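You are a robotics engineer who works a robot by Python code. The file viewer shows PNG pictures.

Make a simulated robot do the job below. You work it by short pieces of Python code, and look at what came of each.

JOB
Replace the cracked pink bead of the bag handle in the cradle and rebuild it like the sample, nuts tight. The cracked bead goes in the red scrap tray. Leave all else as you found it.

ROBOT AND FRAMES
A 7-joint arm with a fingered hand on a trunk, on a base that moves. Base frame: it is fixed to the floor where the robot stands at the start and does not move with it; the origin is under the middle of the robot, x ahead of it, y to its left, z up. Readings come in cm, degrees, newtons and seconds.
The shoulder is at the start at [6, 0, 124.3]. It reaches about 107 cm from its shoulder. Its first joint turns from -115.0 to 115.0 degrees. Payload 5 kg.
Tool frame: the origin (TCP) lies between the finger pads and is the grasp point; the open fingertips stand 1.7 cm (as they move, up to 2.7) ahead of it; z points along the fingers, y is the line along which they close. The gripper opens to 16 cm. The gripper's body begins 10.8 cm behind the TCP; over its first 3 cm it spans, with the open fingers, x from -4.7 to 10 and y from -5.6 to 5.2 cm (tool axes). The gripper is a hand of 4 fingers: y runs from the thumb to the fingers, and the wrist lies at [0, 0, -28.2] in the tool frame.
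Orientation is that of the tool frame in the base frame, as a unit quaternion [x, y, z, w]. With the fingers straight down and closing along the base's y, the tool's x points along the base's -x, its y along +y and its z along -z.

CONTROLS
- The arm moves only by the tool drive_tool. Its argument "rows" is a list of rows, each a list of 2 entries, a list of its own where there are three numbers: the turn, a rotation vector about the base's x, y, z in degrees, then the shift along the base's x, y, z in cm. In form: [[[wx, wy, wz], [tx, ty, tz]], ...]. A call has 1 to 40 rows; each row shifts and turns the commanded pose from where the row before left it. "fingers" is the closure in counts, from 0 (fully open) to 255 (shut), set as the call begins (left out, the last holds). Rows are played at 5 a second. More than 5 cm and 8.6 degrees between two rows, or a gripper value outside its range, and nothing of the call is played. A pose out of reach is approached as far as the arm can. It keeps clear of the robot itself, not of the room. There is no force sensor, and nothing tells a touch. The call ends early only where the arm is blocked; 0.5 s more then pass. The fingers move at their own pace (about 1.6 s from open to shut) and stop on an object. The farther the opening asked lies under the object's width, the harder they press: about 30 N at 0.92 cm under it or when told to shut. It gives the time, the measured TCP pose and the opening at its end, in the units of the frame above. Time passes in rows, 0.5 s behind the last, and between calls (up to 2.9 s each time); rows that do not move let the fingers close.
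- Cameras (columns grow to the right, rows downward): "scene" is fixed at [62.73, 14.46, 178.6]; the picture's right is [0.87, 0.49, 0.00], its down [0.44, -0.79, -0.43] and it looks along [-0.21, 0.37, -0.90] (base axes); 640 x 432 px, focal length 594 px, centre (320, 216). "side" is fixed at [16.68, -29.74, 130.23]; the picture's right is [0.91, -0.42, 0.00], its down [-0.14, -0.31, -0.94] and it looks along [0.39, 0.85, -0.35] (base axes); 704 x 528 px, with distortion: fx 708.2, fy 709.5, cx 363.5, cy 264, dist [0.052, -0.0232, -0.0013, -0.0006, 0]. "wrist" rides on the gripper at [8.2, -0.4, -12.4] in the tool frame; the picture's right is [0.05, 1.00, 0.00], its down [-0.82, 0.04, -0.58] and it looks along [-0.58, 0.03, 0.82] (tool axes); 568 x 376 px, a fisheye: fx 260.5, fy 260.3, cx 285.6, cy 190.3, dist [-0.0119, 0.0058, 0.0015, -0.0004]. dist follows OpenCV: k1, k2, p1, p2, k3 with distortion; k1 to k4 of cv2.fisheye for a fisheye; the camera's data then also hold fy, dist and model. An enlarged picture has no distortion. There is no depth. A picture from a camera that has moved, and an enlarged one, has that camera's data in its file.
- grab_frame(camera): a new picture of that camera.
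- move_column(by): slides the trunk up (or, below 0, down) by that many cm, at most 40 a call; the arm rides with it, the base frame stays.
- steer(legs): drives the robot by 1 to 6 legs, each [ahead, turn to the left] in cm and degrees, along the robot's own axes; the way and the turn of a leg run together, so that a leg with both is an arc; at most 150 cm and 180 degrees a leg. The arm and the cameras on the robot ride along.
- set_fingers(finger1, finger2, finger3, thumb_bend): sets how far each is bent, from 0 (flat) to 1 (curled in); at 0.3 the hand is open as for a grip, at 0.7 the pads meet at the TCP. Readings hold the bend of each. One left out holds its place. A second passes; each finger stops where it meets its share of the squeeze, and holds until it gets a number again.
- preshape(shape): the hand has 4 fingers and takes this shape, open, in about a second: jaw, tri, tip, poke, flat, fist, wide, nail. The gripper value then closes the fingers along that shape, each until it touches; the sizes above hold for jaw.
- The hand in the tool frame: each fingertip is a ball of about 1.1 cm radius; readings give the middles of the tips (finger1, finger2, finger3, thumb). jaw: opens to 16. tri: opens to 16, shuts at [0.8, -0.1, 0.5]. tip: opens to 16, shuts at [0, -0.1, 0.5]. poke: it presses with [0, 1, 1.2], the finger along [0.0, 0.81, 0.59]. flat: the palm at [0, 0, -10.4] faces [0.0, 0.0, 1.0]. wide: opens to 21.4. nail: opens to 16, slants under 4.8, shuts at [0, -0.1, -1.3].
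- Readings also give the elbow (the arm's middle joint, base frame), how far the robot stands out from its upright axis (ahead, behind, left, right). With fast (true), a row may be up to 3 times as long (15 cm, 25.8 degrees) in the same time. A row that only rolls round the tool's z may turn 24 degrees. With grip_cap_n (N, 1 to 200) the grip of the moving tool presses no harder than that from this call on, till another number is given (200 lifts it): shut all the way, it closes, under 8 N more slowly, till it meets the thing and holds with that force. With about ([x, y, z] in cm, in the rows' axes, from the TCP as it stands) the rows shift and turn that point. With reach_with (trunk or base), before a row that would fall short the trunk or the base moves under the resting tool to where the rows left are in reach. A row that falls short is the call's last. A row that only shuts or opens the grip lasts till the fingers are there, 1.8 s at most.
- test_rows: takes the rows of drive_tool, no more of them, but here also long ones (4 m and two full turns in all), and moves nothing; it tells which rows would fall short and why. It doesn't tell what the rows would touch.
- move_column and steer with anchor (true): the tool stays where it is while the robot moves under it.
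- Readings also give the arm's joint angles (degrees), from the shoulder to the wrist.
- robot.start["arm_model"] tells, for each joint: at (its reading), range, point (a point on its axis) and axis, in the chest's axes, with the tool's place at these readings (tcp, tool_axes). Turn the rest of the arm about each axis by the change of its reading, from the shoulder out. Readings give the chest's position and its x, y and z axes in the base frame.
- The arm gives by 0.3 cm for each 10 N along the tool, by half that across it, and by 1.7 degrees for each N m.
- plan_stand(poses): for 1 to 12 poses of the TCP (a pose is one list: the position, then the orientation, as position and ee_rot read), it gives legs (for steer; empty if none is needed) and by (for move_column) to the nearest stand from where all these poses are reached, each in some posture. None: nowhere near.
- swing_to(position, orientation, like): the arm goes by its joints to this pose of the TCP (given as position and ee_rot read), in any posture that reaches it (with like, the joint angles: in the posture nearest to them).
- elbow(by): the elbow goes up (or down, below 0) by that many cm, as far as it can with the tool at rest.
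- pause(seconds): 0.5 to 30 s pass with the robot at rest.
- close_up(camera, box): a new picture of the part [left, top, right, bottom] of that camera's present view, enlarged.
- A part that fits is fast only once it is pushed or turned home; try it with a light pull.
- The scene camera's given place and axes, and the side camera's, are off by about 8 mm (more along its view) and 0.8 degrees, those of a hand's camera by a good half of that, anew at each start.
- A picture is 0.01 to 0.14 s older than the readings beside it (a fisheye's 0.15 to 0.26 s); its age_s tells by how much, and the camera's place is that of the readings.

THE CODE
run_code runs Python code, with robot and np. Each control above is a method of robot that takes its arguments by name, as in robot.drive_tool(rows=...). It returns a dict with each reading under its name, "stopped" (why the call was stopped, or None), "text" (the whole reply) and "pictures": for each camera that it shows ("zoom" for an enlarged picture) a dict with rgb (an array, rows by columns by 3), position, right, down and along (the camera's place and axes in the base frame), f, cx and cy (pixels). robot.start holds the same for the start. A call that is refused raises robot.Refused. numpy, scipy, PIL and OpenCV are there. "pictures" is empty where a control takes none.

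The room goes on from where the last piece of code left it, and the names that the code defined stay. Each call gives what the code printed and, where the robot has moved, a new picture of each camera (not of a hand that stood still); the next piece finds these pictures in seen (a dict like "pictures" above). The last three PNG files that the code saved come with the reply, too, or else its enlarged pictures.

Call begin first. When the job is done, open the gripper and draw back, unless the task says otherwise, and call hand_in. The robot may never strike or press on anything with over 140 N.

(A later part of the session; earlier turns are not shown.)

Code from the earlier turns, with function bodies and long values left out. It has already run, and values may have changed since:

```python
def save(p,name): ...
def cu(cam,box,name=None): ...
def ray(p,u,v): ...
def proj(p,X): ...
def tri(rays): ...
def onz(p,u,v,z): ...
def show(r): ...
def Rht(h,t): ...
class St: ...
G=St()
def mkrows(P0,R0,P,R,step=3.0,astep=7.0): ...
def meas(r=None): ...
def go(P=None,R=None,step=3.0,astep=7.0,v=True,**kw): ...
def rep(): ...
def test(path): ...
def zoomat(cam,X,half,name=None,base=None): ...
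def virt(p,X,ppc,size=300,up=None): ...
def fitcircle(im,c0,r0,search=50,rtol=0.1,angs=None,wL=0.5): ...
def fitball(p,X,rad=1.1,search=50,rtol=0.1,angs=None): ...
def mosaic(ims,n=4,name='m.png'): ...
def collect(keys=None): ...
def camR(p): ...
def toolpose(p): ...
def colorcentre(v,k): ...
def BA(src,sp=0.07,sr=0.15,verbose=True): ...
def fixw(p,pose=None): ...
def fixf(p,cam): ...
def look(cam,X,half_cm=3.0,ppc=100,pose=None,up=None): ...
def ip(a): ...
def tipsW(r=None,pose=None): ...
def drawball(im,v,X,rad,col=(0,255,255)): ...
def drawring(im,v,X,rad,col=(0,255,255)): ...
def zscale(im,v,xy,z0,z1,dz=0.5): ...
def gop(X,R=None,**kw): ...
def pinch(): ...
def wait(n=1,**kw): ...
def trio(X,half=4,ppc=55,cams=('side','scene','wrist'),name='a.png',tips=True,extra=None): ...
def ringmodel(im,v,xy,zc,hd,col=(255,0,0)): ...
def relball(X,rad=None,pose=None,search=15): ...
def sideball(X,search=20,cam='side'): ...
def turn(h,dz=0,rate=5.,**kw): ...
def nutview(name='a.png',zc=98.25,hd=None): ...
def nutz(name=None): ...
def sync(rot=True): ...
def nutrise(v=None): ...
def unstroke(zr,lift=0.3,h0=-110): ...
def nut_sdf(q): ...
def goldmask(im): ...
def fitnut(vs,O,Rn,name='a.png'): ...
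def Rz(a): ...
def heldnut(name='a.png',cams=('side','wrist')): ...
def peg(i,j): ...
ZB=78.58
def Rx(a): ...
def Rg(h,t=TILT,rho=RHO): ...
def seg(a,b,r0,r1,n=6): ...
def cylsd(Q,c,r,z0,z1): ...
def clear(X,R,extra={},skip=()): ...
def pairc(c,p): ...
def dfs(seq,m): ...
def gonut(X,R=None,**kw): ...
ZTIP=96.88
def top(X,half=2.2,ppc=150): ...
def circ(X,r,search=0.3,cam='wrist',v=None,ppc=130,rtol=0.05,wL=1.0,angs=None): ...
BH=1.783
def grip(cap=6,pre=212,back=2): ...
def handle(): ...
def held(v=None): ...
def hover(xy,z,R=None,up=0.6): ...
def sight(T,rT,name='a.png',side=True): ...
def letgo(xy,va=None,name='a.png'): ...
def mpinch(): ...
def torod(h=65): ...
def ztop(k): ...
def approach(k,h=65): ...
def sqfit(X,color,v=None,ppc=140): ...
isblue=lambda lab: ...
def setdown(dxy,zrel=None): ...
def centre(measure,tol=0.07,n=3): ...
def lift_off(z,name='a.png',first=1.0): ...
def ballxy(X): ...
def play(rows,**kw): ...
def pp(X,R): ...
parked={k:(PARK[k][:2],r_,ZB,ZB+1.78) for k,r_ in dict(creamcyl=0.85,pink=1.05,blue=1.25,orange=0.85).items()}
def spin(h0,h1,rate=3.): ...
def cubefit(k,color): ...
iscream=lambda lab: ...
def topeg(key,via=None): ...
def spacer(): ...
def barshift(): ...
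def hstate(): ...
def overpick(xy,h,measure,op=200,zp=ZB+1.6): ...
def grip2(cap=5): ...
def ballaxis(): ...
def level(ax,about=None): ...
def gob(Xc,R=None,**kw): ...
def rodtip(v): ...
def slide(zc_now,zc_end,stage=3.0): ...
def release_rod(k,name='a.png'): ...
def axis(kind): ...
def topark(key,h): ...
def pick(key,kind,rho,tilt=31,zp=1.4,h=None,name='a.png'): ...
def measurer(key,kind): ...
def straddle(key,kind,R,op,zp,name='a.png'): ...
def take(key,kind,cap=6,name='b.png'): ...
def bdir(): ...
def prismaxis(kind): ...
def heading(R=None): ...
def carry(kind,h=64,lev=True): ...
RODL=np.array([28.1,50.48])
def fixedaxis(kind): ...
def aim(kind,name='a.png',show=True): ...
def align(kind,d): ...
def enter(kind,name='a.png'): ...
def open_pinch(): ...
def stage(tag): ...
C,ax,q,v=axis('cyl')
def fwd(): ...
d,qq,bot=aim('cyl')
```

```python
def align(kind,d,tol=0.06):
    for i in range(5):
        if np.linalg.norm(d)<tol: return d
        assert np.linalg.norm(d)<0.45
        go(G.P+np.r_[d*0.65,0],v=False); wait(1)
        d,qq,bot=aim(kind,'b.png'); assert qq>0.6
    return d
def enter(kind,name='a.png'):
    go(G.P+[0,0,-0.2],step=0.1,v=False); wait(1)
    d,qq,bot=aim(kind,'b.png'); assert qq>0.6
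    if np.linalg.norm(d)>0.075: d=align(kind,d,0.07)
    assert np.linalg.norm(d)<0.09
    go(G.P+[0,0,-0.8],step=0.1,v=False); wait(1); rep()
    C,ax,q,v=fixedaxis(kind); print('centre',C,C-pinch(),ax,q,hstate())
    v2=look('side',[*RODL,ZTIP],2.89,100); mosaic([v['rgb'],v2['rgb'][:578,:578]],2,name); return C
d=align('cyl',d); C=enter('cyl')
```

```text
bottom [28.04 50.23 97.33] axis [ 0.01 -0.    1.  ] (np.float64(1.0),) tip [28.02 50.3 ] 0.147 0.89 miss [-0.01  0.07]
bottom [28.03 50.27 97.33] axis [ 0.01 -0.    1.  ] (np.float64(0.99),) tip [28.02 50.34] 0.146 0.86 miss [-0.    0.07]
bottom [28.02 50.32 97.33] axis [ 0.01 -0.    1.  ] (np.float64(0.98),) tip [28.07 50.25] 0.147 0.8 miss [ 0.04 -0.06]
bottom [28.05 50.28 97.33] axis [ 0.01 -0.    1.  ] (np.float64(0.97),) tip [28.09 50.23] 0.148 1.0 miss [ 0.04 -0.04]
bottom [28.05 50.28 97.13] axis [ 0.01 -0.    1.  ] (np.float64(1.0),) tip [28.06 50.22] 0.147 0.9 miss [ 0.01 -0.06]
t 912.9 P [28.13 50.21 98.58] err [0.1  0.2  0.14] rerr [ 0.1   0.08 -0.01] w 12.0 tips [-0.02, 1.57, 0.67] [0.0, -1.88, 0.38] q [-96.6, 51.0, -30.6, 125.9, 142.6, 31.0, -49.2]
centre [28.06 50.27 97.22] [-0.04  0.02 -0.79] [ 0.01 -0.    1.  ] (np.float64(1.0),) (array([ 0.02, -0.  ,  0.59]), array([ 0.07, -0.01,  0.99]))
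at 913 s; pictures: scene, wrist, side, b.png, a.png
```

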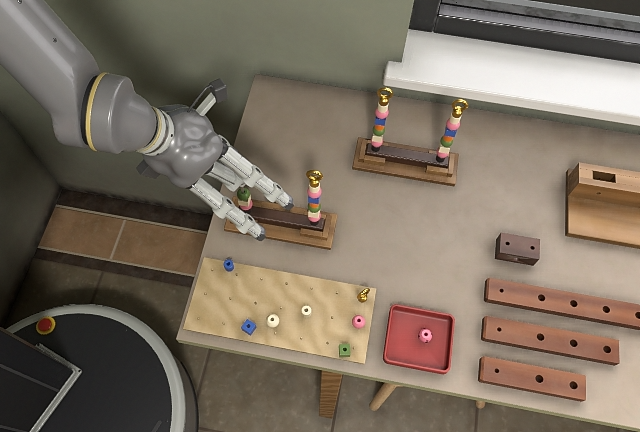

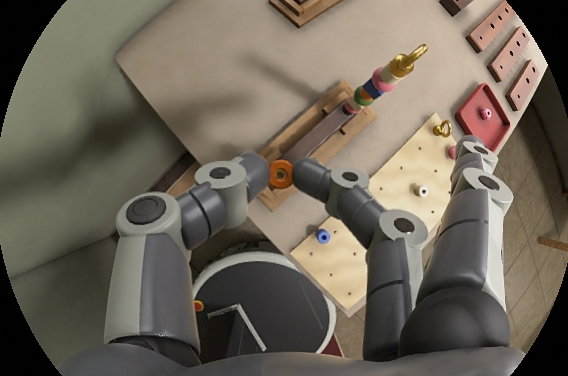

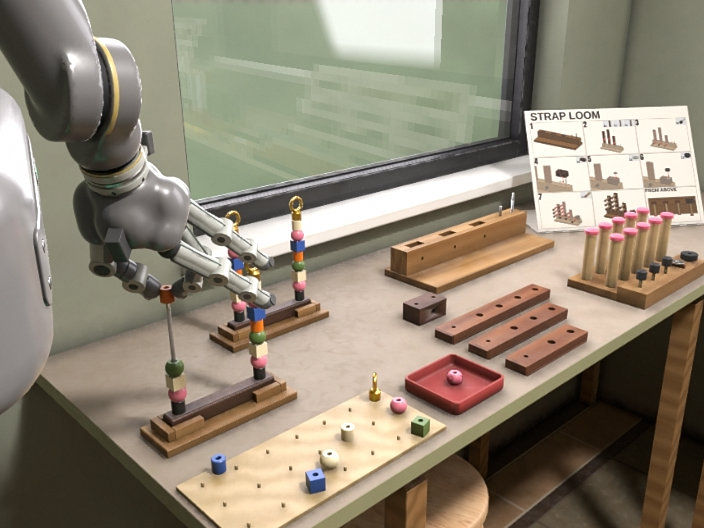

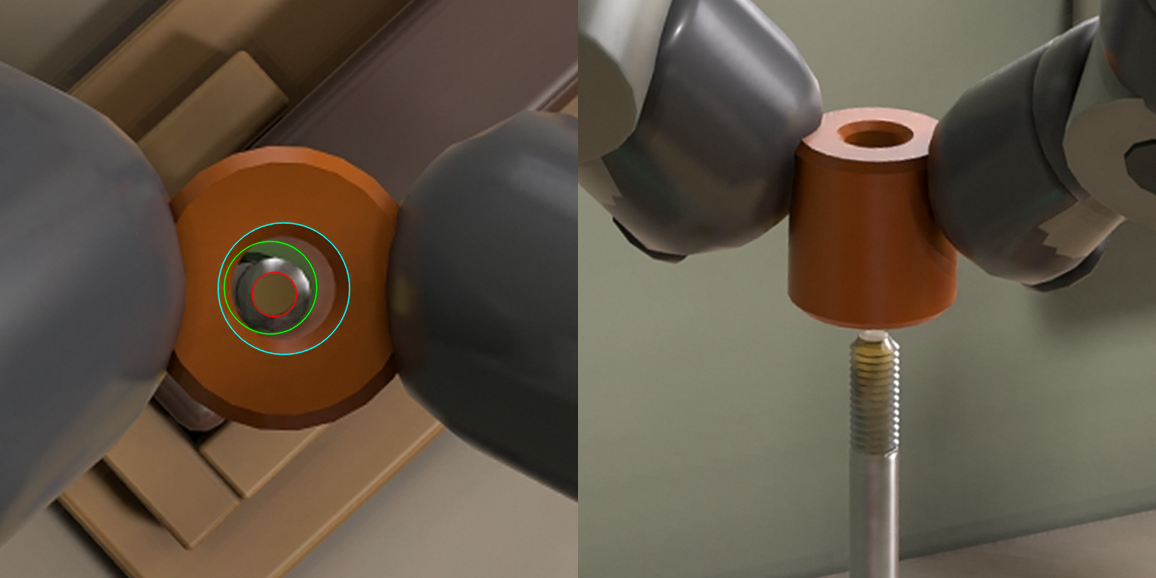

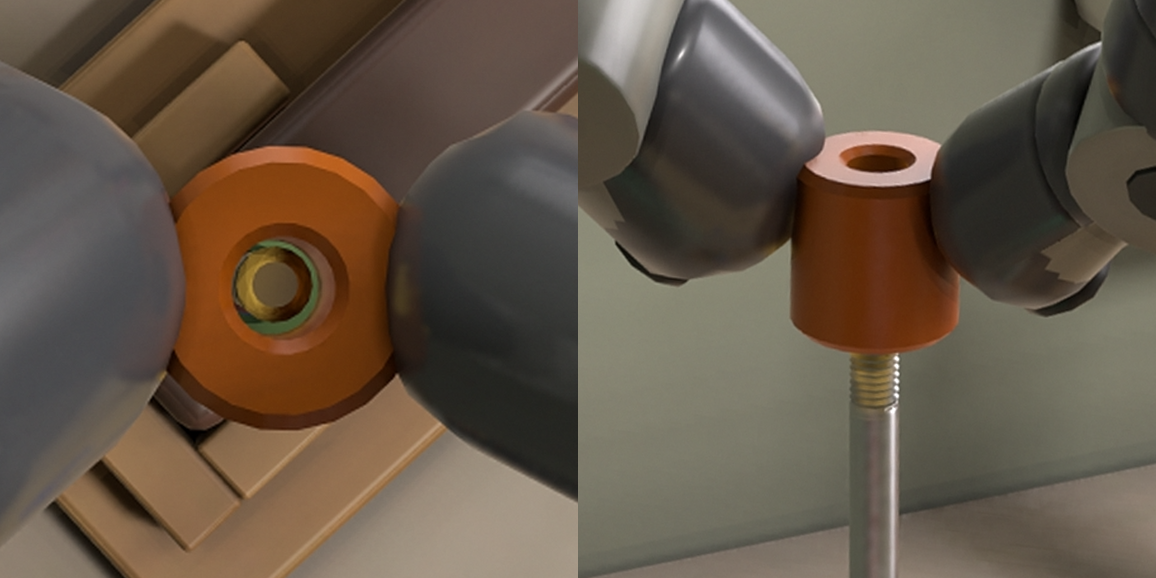

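```python
ok=slide(C[2], ztop(3)-BH/2+0.2)
if ok: release_rod(3)
```

```text
z 95.7 bar [ 0.07 -0.01  0.99] far [ 0.02 -0.    0.59] err [0.08 0.11 0.1 ]
z 94.2 bar [ 0.07 -0.01  0.99] far [ 0.02 -0.    0.59] err [0.03 0.23 0.07]
z 91.2 bar [0.07 0.   0.97] far [ 0.02 -0.    0.62] err [ 0.09  0.09 -0.02]
z 89.7 bar [0.07 0.   0.95] far [ 0.03 -0.03  0.29] err [-0.04  0.11  0.06]
(array([0.02, 0.  , 0.59]), array([0.07, 0.  , 0.98]))
at 924 s; pictures: scene, wrist, side, a.png
```

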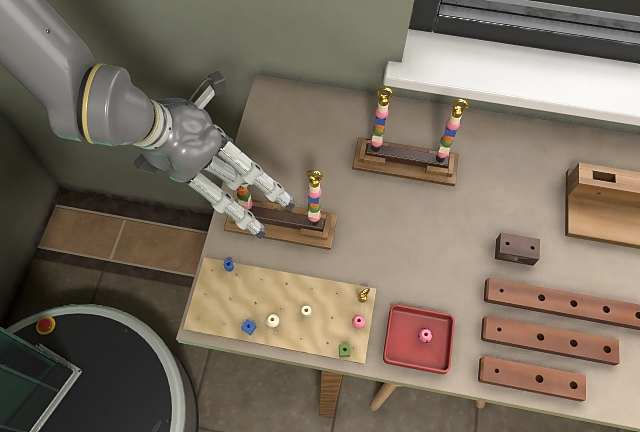

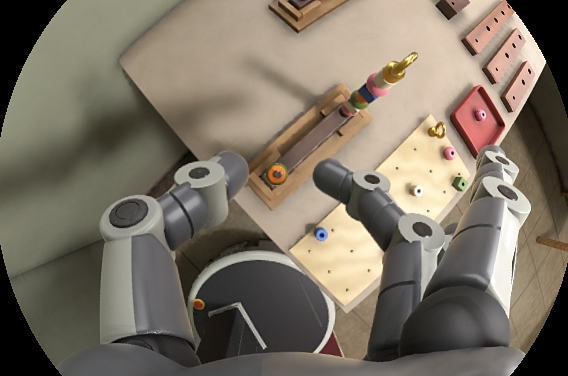

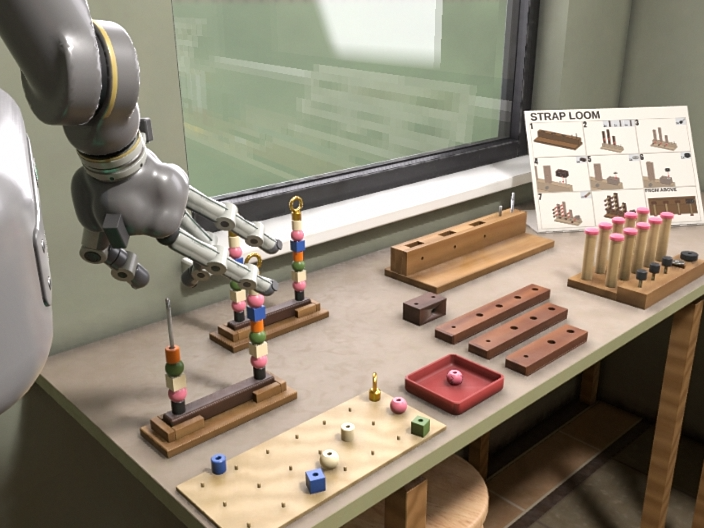

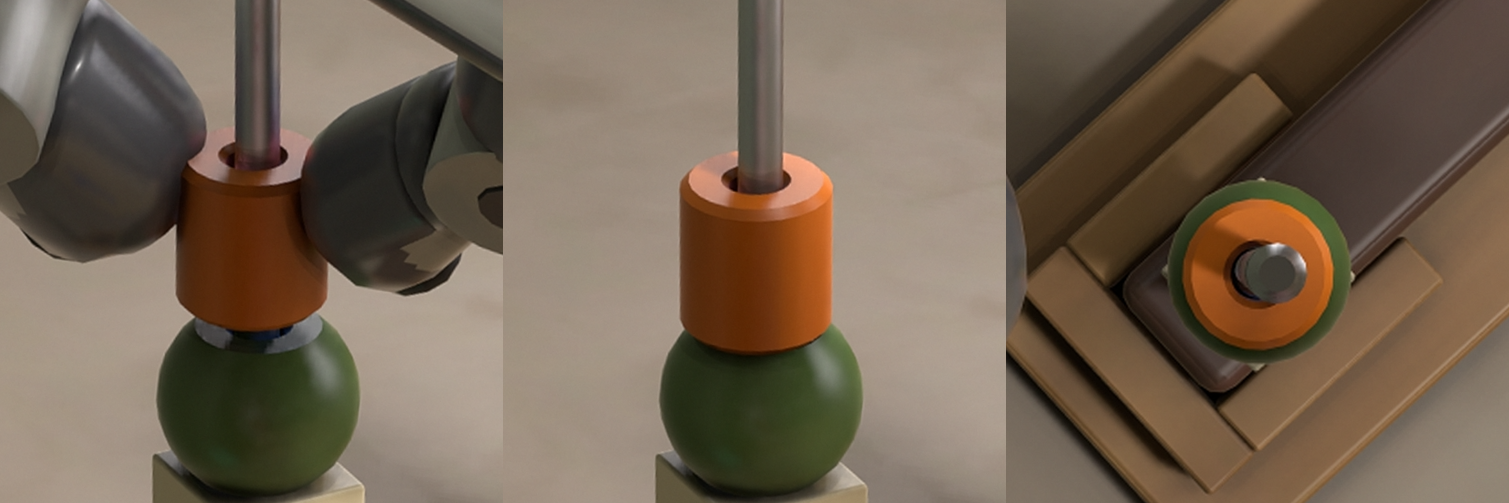

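```python
pk=topark('blue',85)
straddle('blue','cube',Rg(85,31,0.8),213,1.68)
```

```text
seen [39.57 32.67 80.36] peg [39.6  32.75]
off [-0.11  0.02]; off [ 0.04 -0.06]; 
off [-0.  0.]; 
off [-0.06 -0.07] height 1.81 w 2.69
at 938 s; pictures: scene, wrist, side, a.png
```

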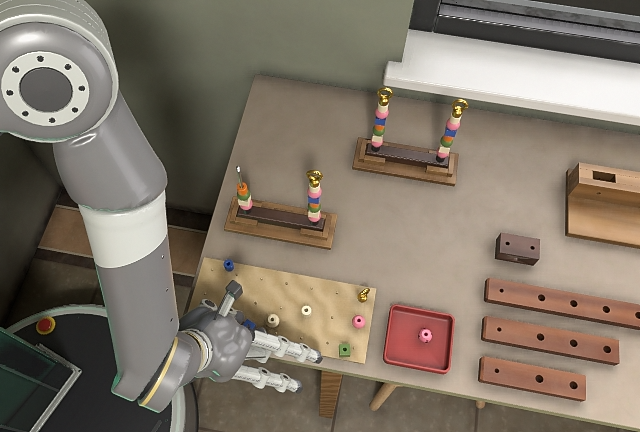

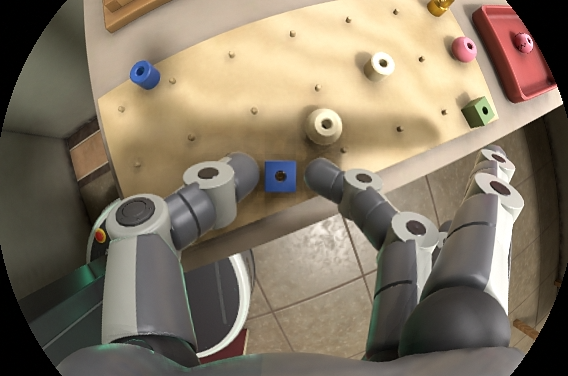

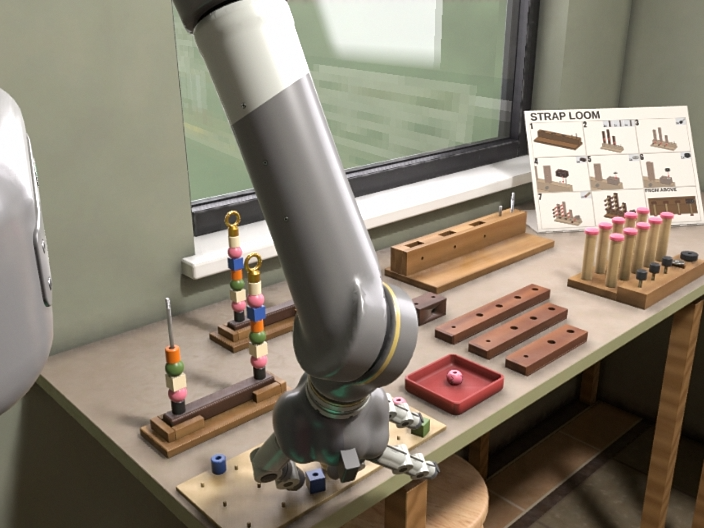

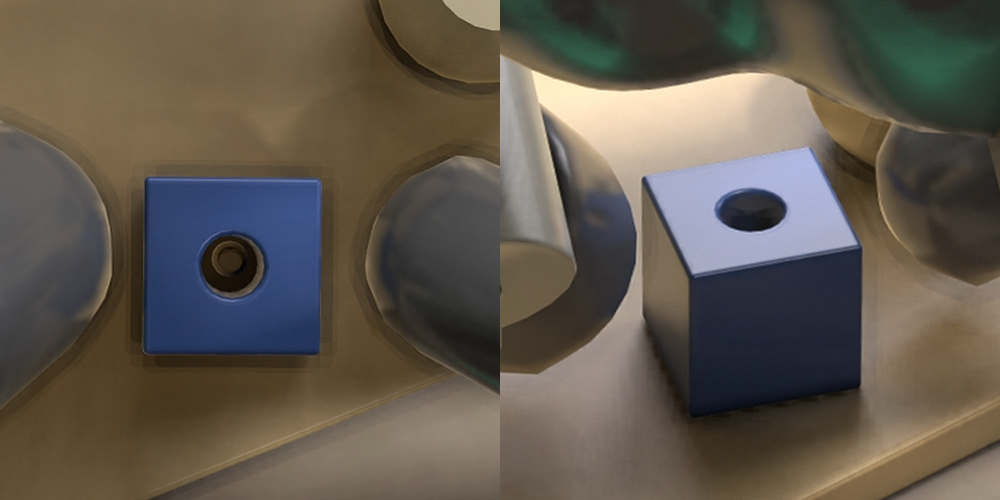

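```python
T,measure=measurer('blue','cube')
go(G.P+[0,0,-0.13]-0.05*fwd(),step=0.07,v=False); wait(1)
print('off',(measure()-pinch())[:2],'height',round(mpinch()[2]-ZB,2))
v0=top(T,2.5,100); mosaic([v0['rgb']],1,'a.png')
```

```text
off [-0.02  0.04] height 1.65
at 938 s; pictures: scene, wrist, side, a.png
```

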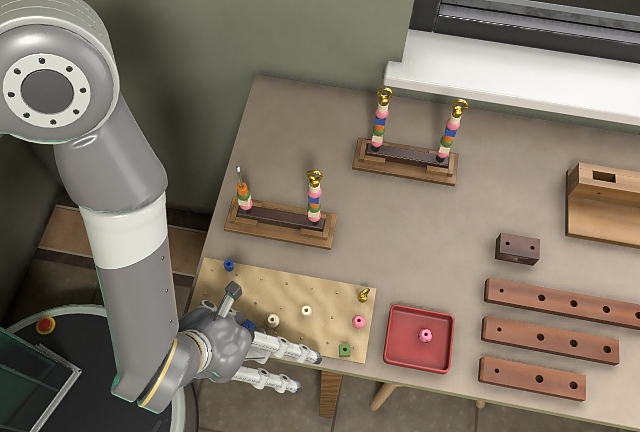

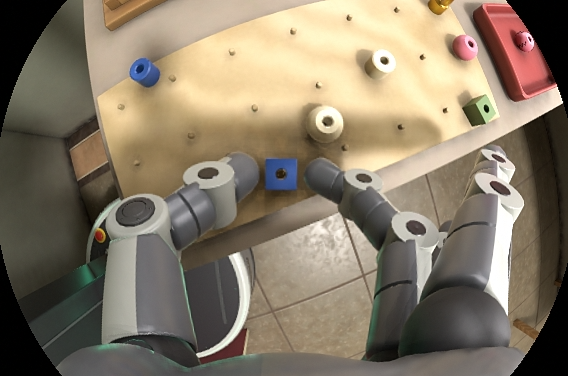

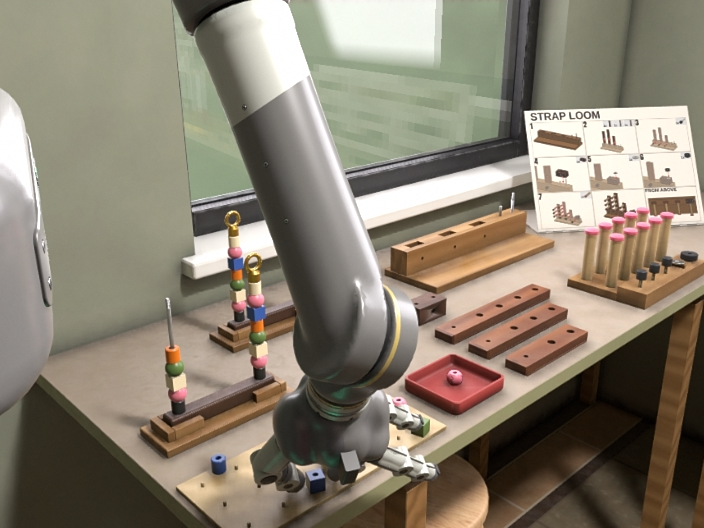

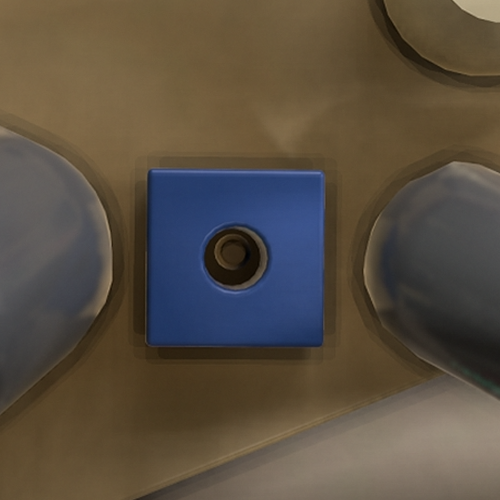

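```python
take('blue','cube')
```

```text
grip w 1.61 tips [[3.02, 9.96, 0.34], [0.02, 1.61, 0.62], [-3.0, 10.41, 0.09], [-0.03, -2.01, 0.34]] [0.23, 0.67, 0.19, 0.66]
centre-pinch [ 0.03 -0.02 -0.78] axis [-0.14  0.04  0.99] (np.float64(0.89), 15.8) [[2.98, 10.95, -0.38], [0.02, 1.61, 0.62], [-2.97, 11.22, -0.7], [-0.03, -2.01, 0.34]]
at 944 s; pictures: scene, wrist, side, b.png
```

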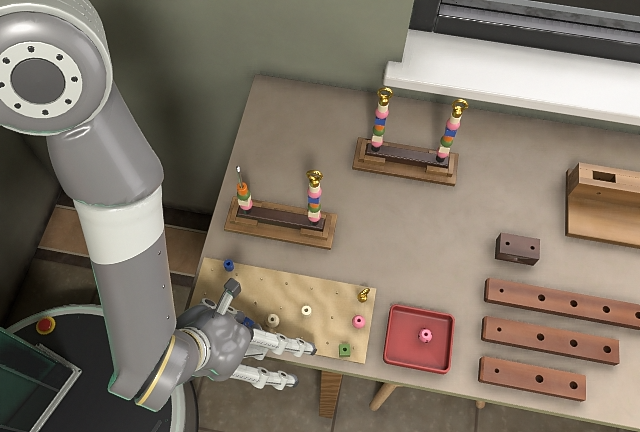

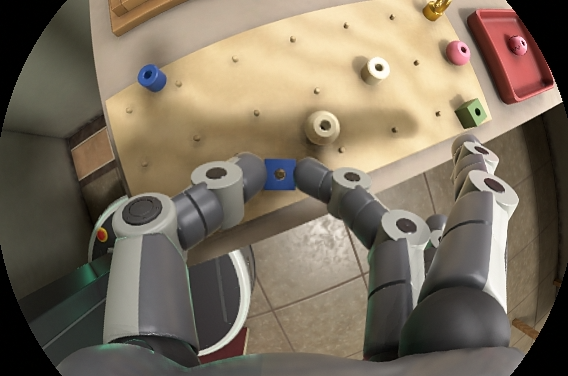

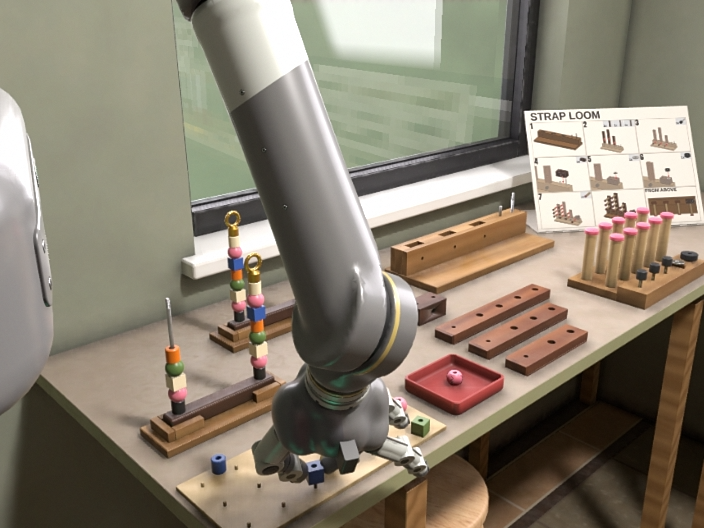

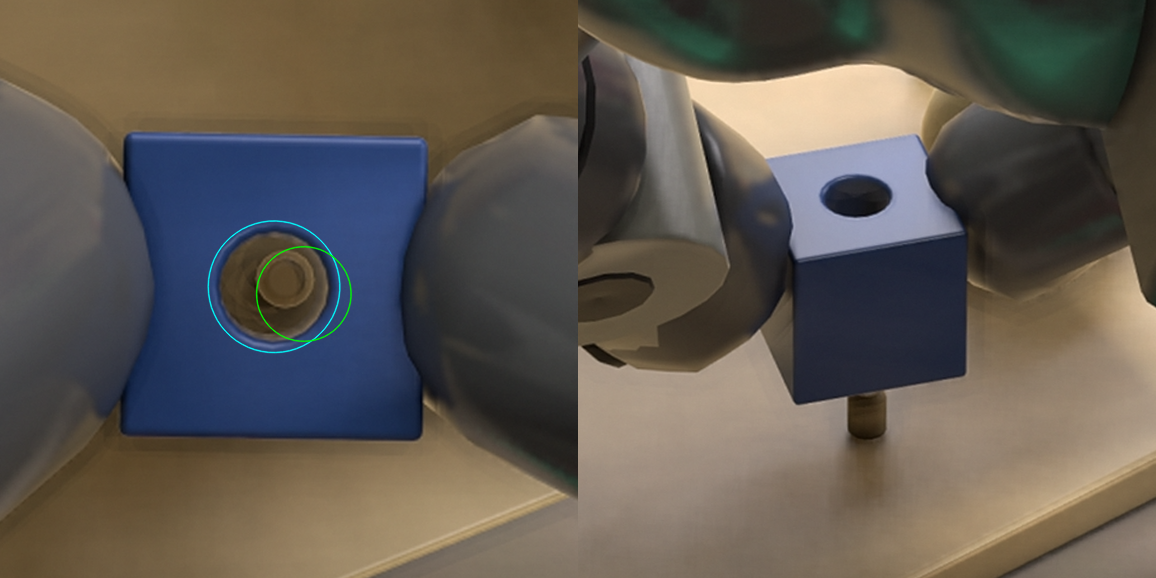

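```python
del parked['blue']
go(G.P+[0,0,3.5],step=0.6,v=False); go(G.P+1.5*fwd(),step=0.7,v=False); wait(1)
C,ax,q,v=axis('cube'); print('centre-pinch',C-pinch(),'axis',ax,q)
im=v['rgb'].copy(); drawring(im,v,C+0.89*ax,0.335); drawring(im,v,C-0.81*ax,0.31,(0,255,0))
vb=look('side',C,2.89,100); mosaic([im,vb['rgb'][:578,:578]],2,'b.png')
```

```text
centre-pinch [-0.09  0.03 -0.79] axis [0.01 0.01 1.  ] (np.float64(0.51), 18.5)
at 946 s; pictures: scene, wrist, side, b.png
```

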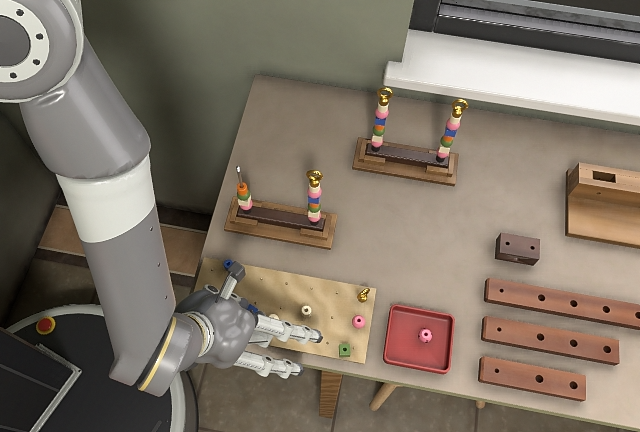

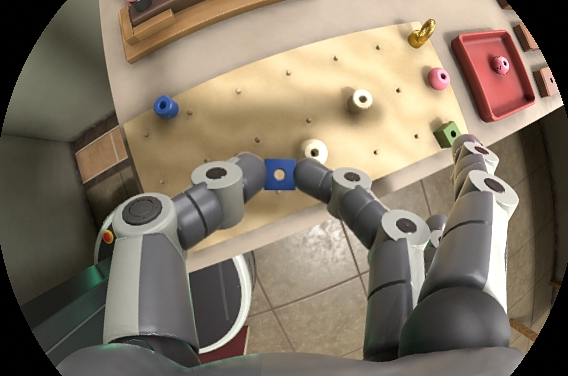

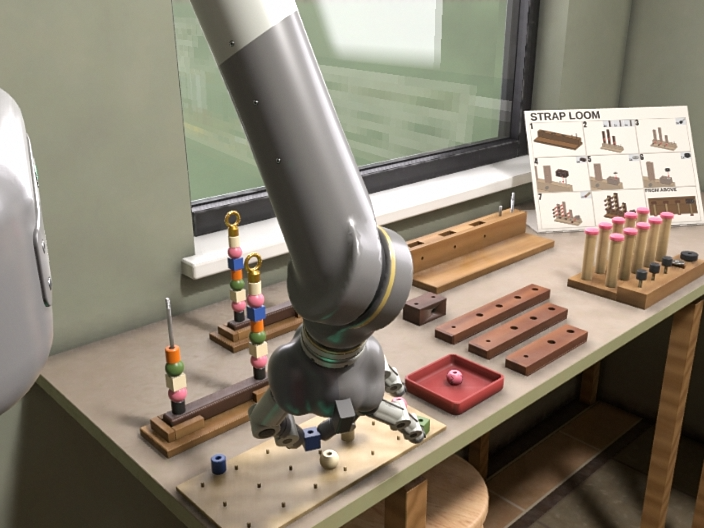

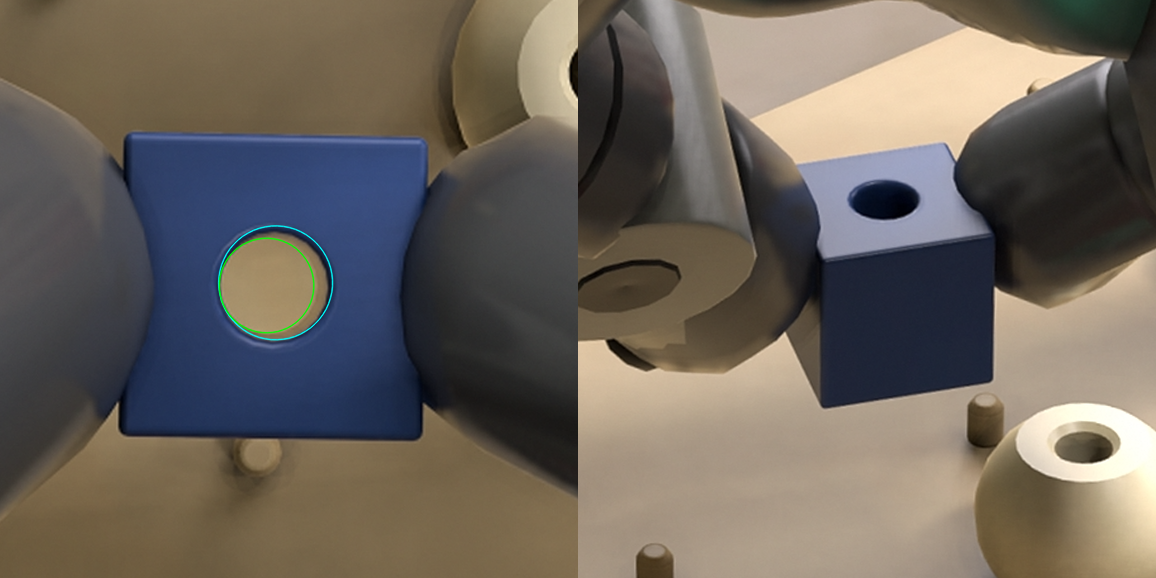

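```python
G.ba=G.R.T@np.array([0.008,0.0,1.0]); G.ba/=np.linalg.norm(G.ba)
G.r=robot.set_fingers(finger1=0.0,finger3=0.0)
R52=Rz(52-heading(G.R))@G.R
test([(np.r_[G.P[:2],103],R52),pp([*RODL,102.8],R52),pp([*RODL,92.0],R52)])
d,qq,bot=carry('cube',h=52,lev=False); rep(); print(G.r['elbow'])
```

```text
every row is in reach
fingertips at the last pose, as now bent (base frame): [[38.7, 44.5, 95.0], [29.6, 49.5, 92.0], [35.6, 40.4, 92.0], [26.7, 51.6, 92.1]]
axis [0. 0. 1.] (np.float64(1.0), 16.6)
t 957.3 P [28.03 50.01 99.41] err [-0.02 -0.17 -0.02] rerr [0.06 0.12 0.11] w 12.94 tips [0.02, 1.61, 0.62] [-0.03, -2.01, 0.34] q [-100.7, 50.0, -31.6, 125.5, 152.0, 22.9, -40.4]
bottom [28.1  50.5  97.33] axis [ 0.01 -0.01  1.  ] (np.float64(0.72),) tip [28.12 50.53] 0.148 0.94 miss [0.02 0.04]
t 957.6 P [28.03 50.01 99.42] err [-0.02 -0.17 -0.01] rerr [0.06 0.12 0.11] w 12.94 tips [0.02, 1.61, 0.62] [-0.03, -2.01, 0.34] q [-100.7, 49.9, -31.6, 125.5, 152.0, 22.9, -40.4]
[2.15, 31.42, 158.62]
at 958 s; pictures: scene, wrist, side, a.png
```

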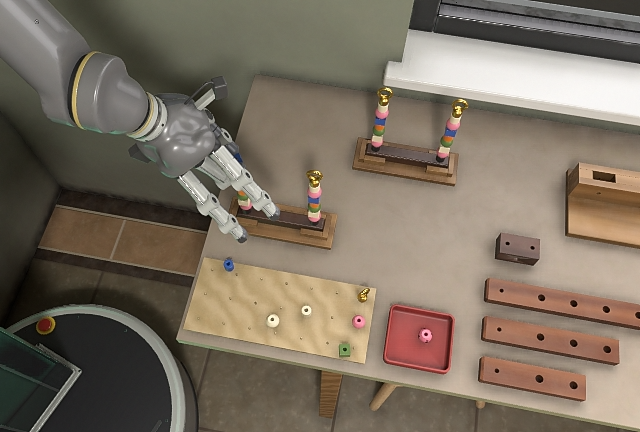

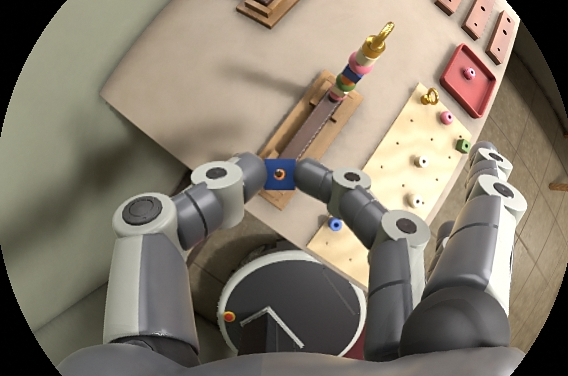

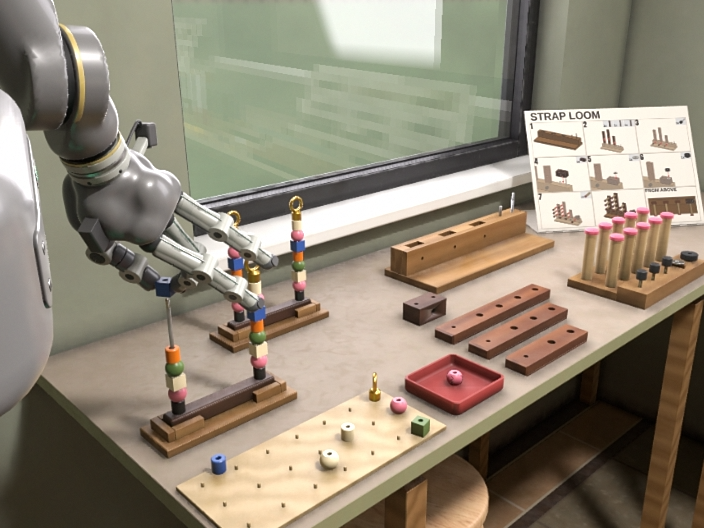

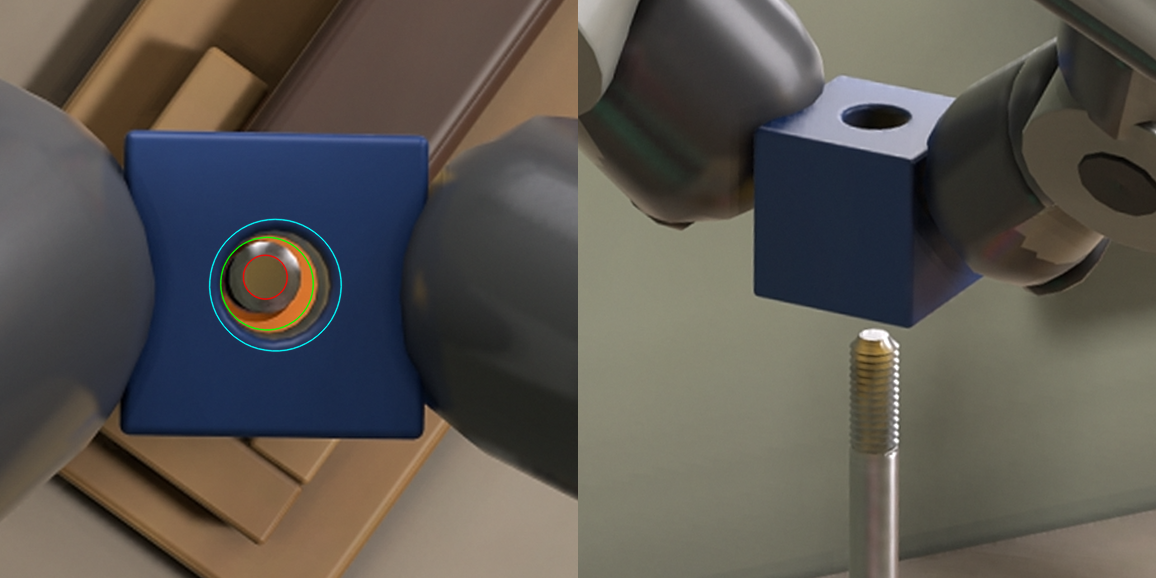

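```python
C=enter('cube')
```

```text
bottom [28.1  50.5  97.13] axis [ 0.01 -0.01  1.  ] (np.float64(0.71),) tip [28.17 50.52] 0.149 0.93 miss [0.07 0.02]
t 961.0 P [28.02 50.12 98.33] err [-0.03 -0.06 -0.1 ] rerr [0.06 0.12 0.11] w 12.94 tips [0.02, 1.61, 0.62] [-0.03, -2.01, 0.34] q [-100.9, 51.7, -31.6, 125.0, 152.3, 24.2, -40.4]
centre [28.11 50.49 97.22] [-0.06  0.07 -0.79] [ 0.01 -0.01  1.  ] (np.float64(0.74),) (array([0.03, 0.  , 0.59]), array([0.07, 0.  , 0.98]))
at 961 s; pictures: scene, wrist, side, b.png, a.png
```

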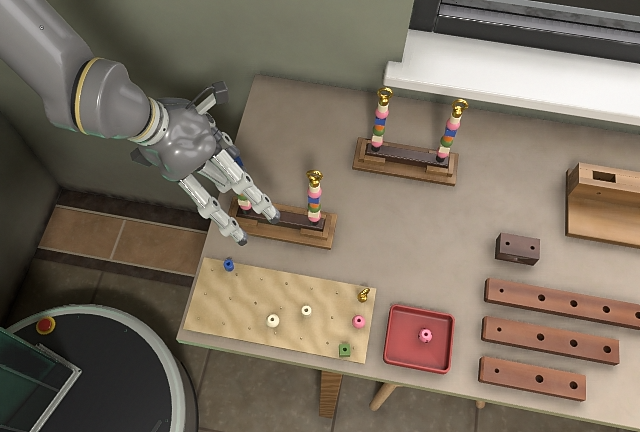

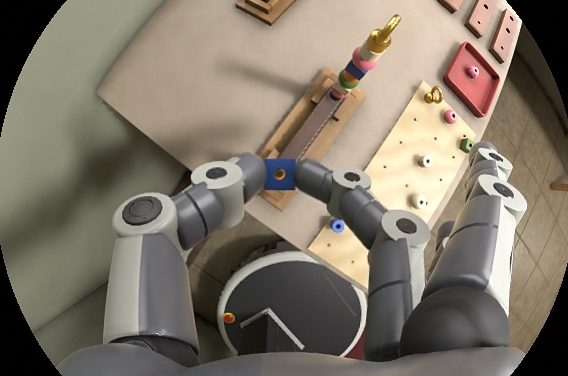

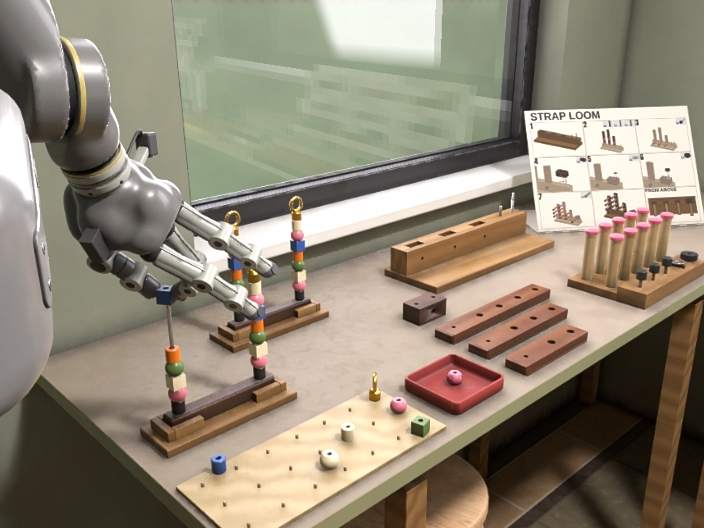

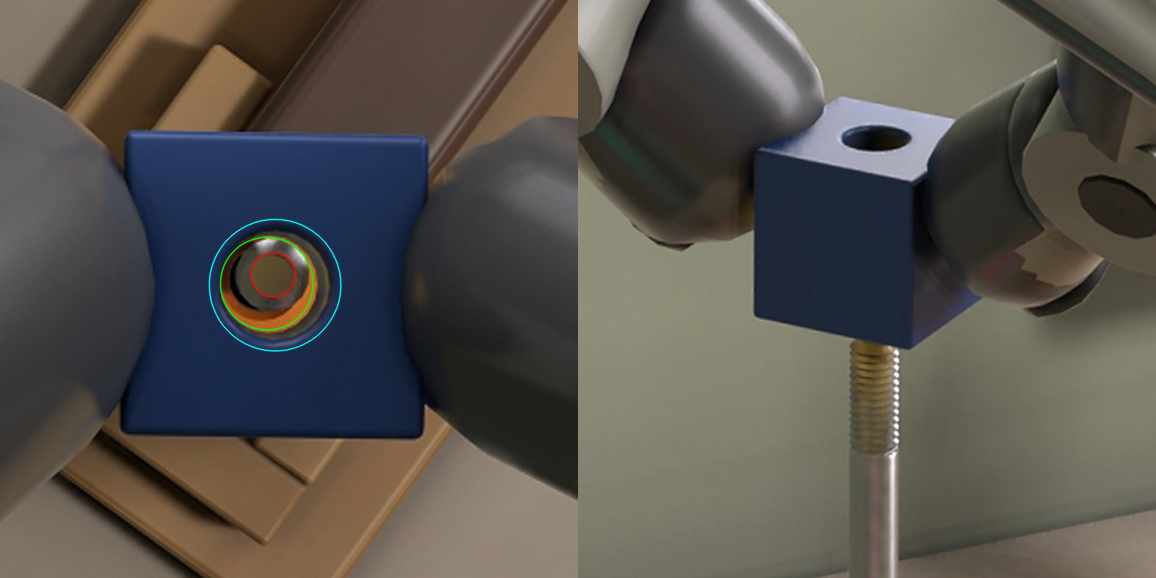

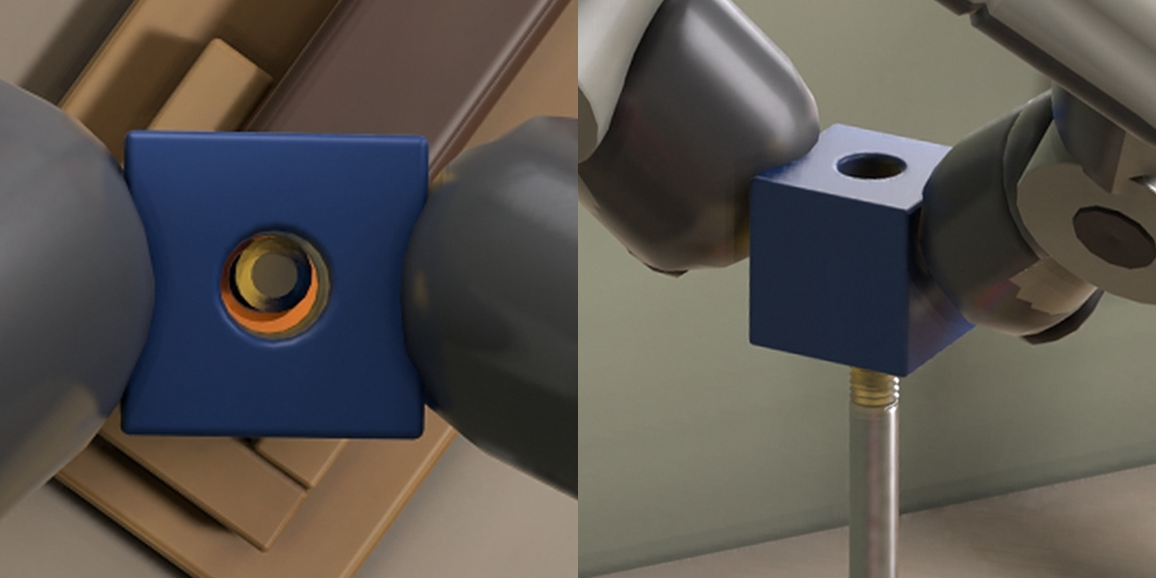

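```python
go(G.P+0.04*fwd()+[0,0,-0.3],step=0.15,v=False)
ok=slide(C[2]-0.3, ztop(2)-BH/2+0.25)
if ok: release_rod(2)
```

```text
z 95.4 bar [0.06 0.   0.97] far [0.02 0.01 0.62] err [-0.05 -0.    0.01]
z 93.9 bar [0.07 0.   0.96] far [0.02 0.   0.59] err [-0.04 -0.07  0.03]
z 91.5 bar [ 0.07 -0.01  0.97] far [0.04 0.08 0.36] err [ 0.   -0.16 -0.03]
(array([ 0.02, -0.  ,  0.58]), array([ 0.06, -0.01,  0.98]))
at 971 s; pictures: scene, wrist, side, a.png
```

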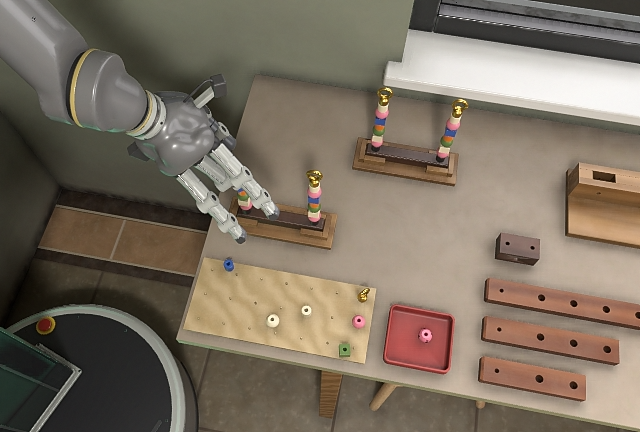

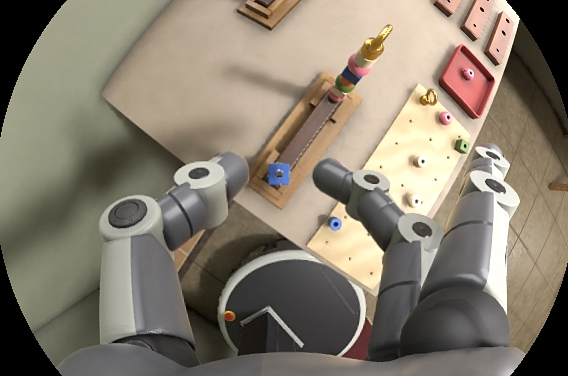

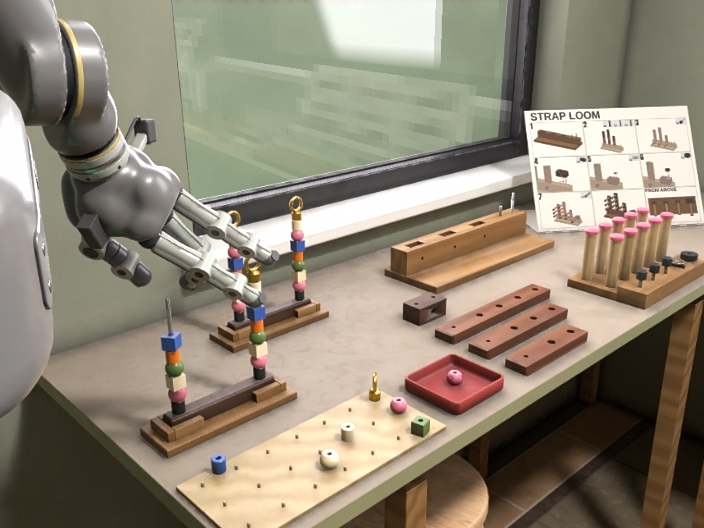

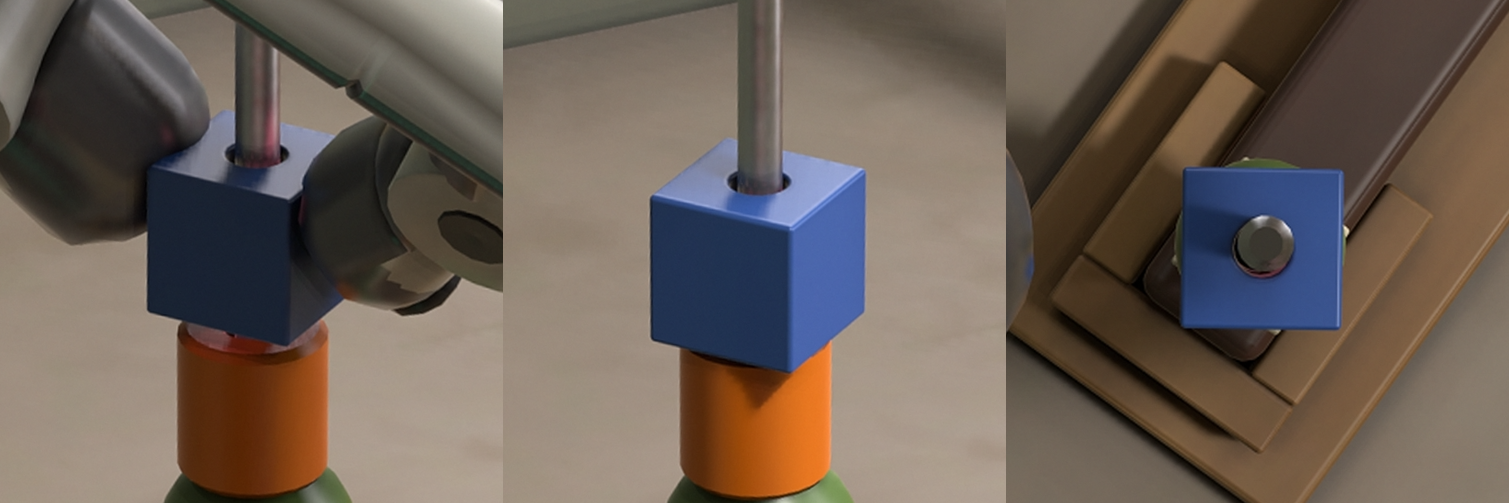

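```python
T,measure=measurer('pink','ball')
Xg=np.r_[T[:2],ZB+1.38]
for t,rho in ((28,4),(25,4),(31,4)):
    print(t,rho,[(h,)+tuple(round(float(x),2) if not isinstance(x,str) else x for x in clear(Xg,Rg(h,t,rho),parked,skip=('pink',))) for h in (-45,-50,-55,-60,-65,-70,-75,-80)])
Xh=np.r_[T[:2],90]
for h in (-53,-65):
    test([pp([*RODL,103],G.R),pp([*T[:2],103],Rg(52,28,4)),pp(Xh,Rg(52,28,4)),pp(Xh,Rg(15,28,4)),pp(Xh,Rg(-20,28,4)),pp(Xh,Rg(h,28,4)),pp(Xg,Rg(h,28,4))])
print([ (j['range']) for j in robot.start['arm_model']['joints']] if 'joints' in robot.start['arm_model'] else robot.start['arm_model'])
```

```text
28 4 [(-45, -0.15, 'cream'), (-50, -0.25, 'creamcyl'), (-55, -0.08, 'creamcyl'), (-60, 0.09, 'tray'), (-65, -0.03, 'tray'), (-70, -0.13, 'tray'), (-75, -0.17, 'tray'), (-80, -0.24, 'tray')]
25 4 [(-45, 0.01, 'cream'), (-50, -0.15, 'creamcyl'), (-55, -0.02, 'creamcyl'), (-60, 0.13, 'tray'), (-65, 0.04, 'tray'), (-70, -0.07, 'tray'), (-75, -0.11, 'tray'), (-80, -0.16, 'tray')]
31 4 [(-45, -0.29, 'cream'), (-50, -0.31, 'creamcyl'), (-55, -0.12, 'creamcyl'), (-60, 0.06, 'tray'), (-65, -0.09, 'tray'), (-70, -0.19, 'tray'), (-75, -0.25, 'tray'), (-80, -0.32, 'tray')]
every row is in reach
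fingertips at the last pose, as now bent (base frame): [[46.3, 34.3, 83.7], [52.7, 40.9, 80.0], [42.8, 38.4, 81.1], [57.6, 44.5, 79.8]]
every row is in reach
fingertips at the last pose, as now bent (base frame): [[44.8, 36.3, 83.7], [52.4, 41.5, 80.0], [42.2, 41.1, 81.1], [57.9, 43.9, 79.8]]
{'at': [-9.8, 14.69, 0.32, 113.01, -16.58, 61.18, -96.29], 'range': [[-112.0, 112.0], [-18.0, 155.0], [-147.0, 147.0], [2.0, 147.0], [-164.0, 164.0], [-164.0, 164.0], [-172.0, 172.0]], 'point': [[5.99, -0.01, -9.99], [5.99, -0.01, 0.01], [8.9, 0.49, 11.23], [19.43, 2.33, 36.43], [31.61, 4.51, 31.86], [52.42, 8.25, 15.51], [52.42, 8.25, 8.51]], 'axis': [[0.0, 0.0001, -1.0], [-0.1703, 0.9854, 0.0001], [0.2499, 0.0431, 0.9673], [-0.1756, 0.9845, 0.0015], [0.7788, 0.1398, -0.6115], [0.0949, 0.8607, -0.5002], [0.0001, 0.0, -1.0]], 'slides': [False, False, False, False, False, False, False], 'tcp': [52.43, 8.25, -12.66], 'tool_axes': [[-1.0, 0.0, -0.0001], [0.0, 1.0, 0.0], [0.0001, 0.0, -1.0]]}
at 971 s; pictures: scene, wrist, side
```

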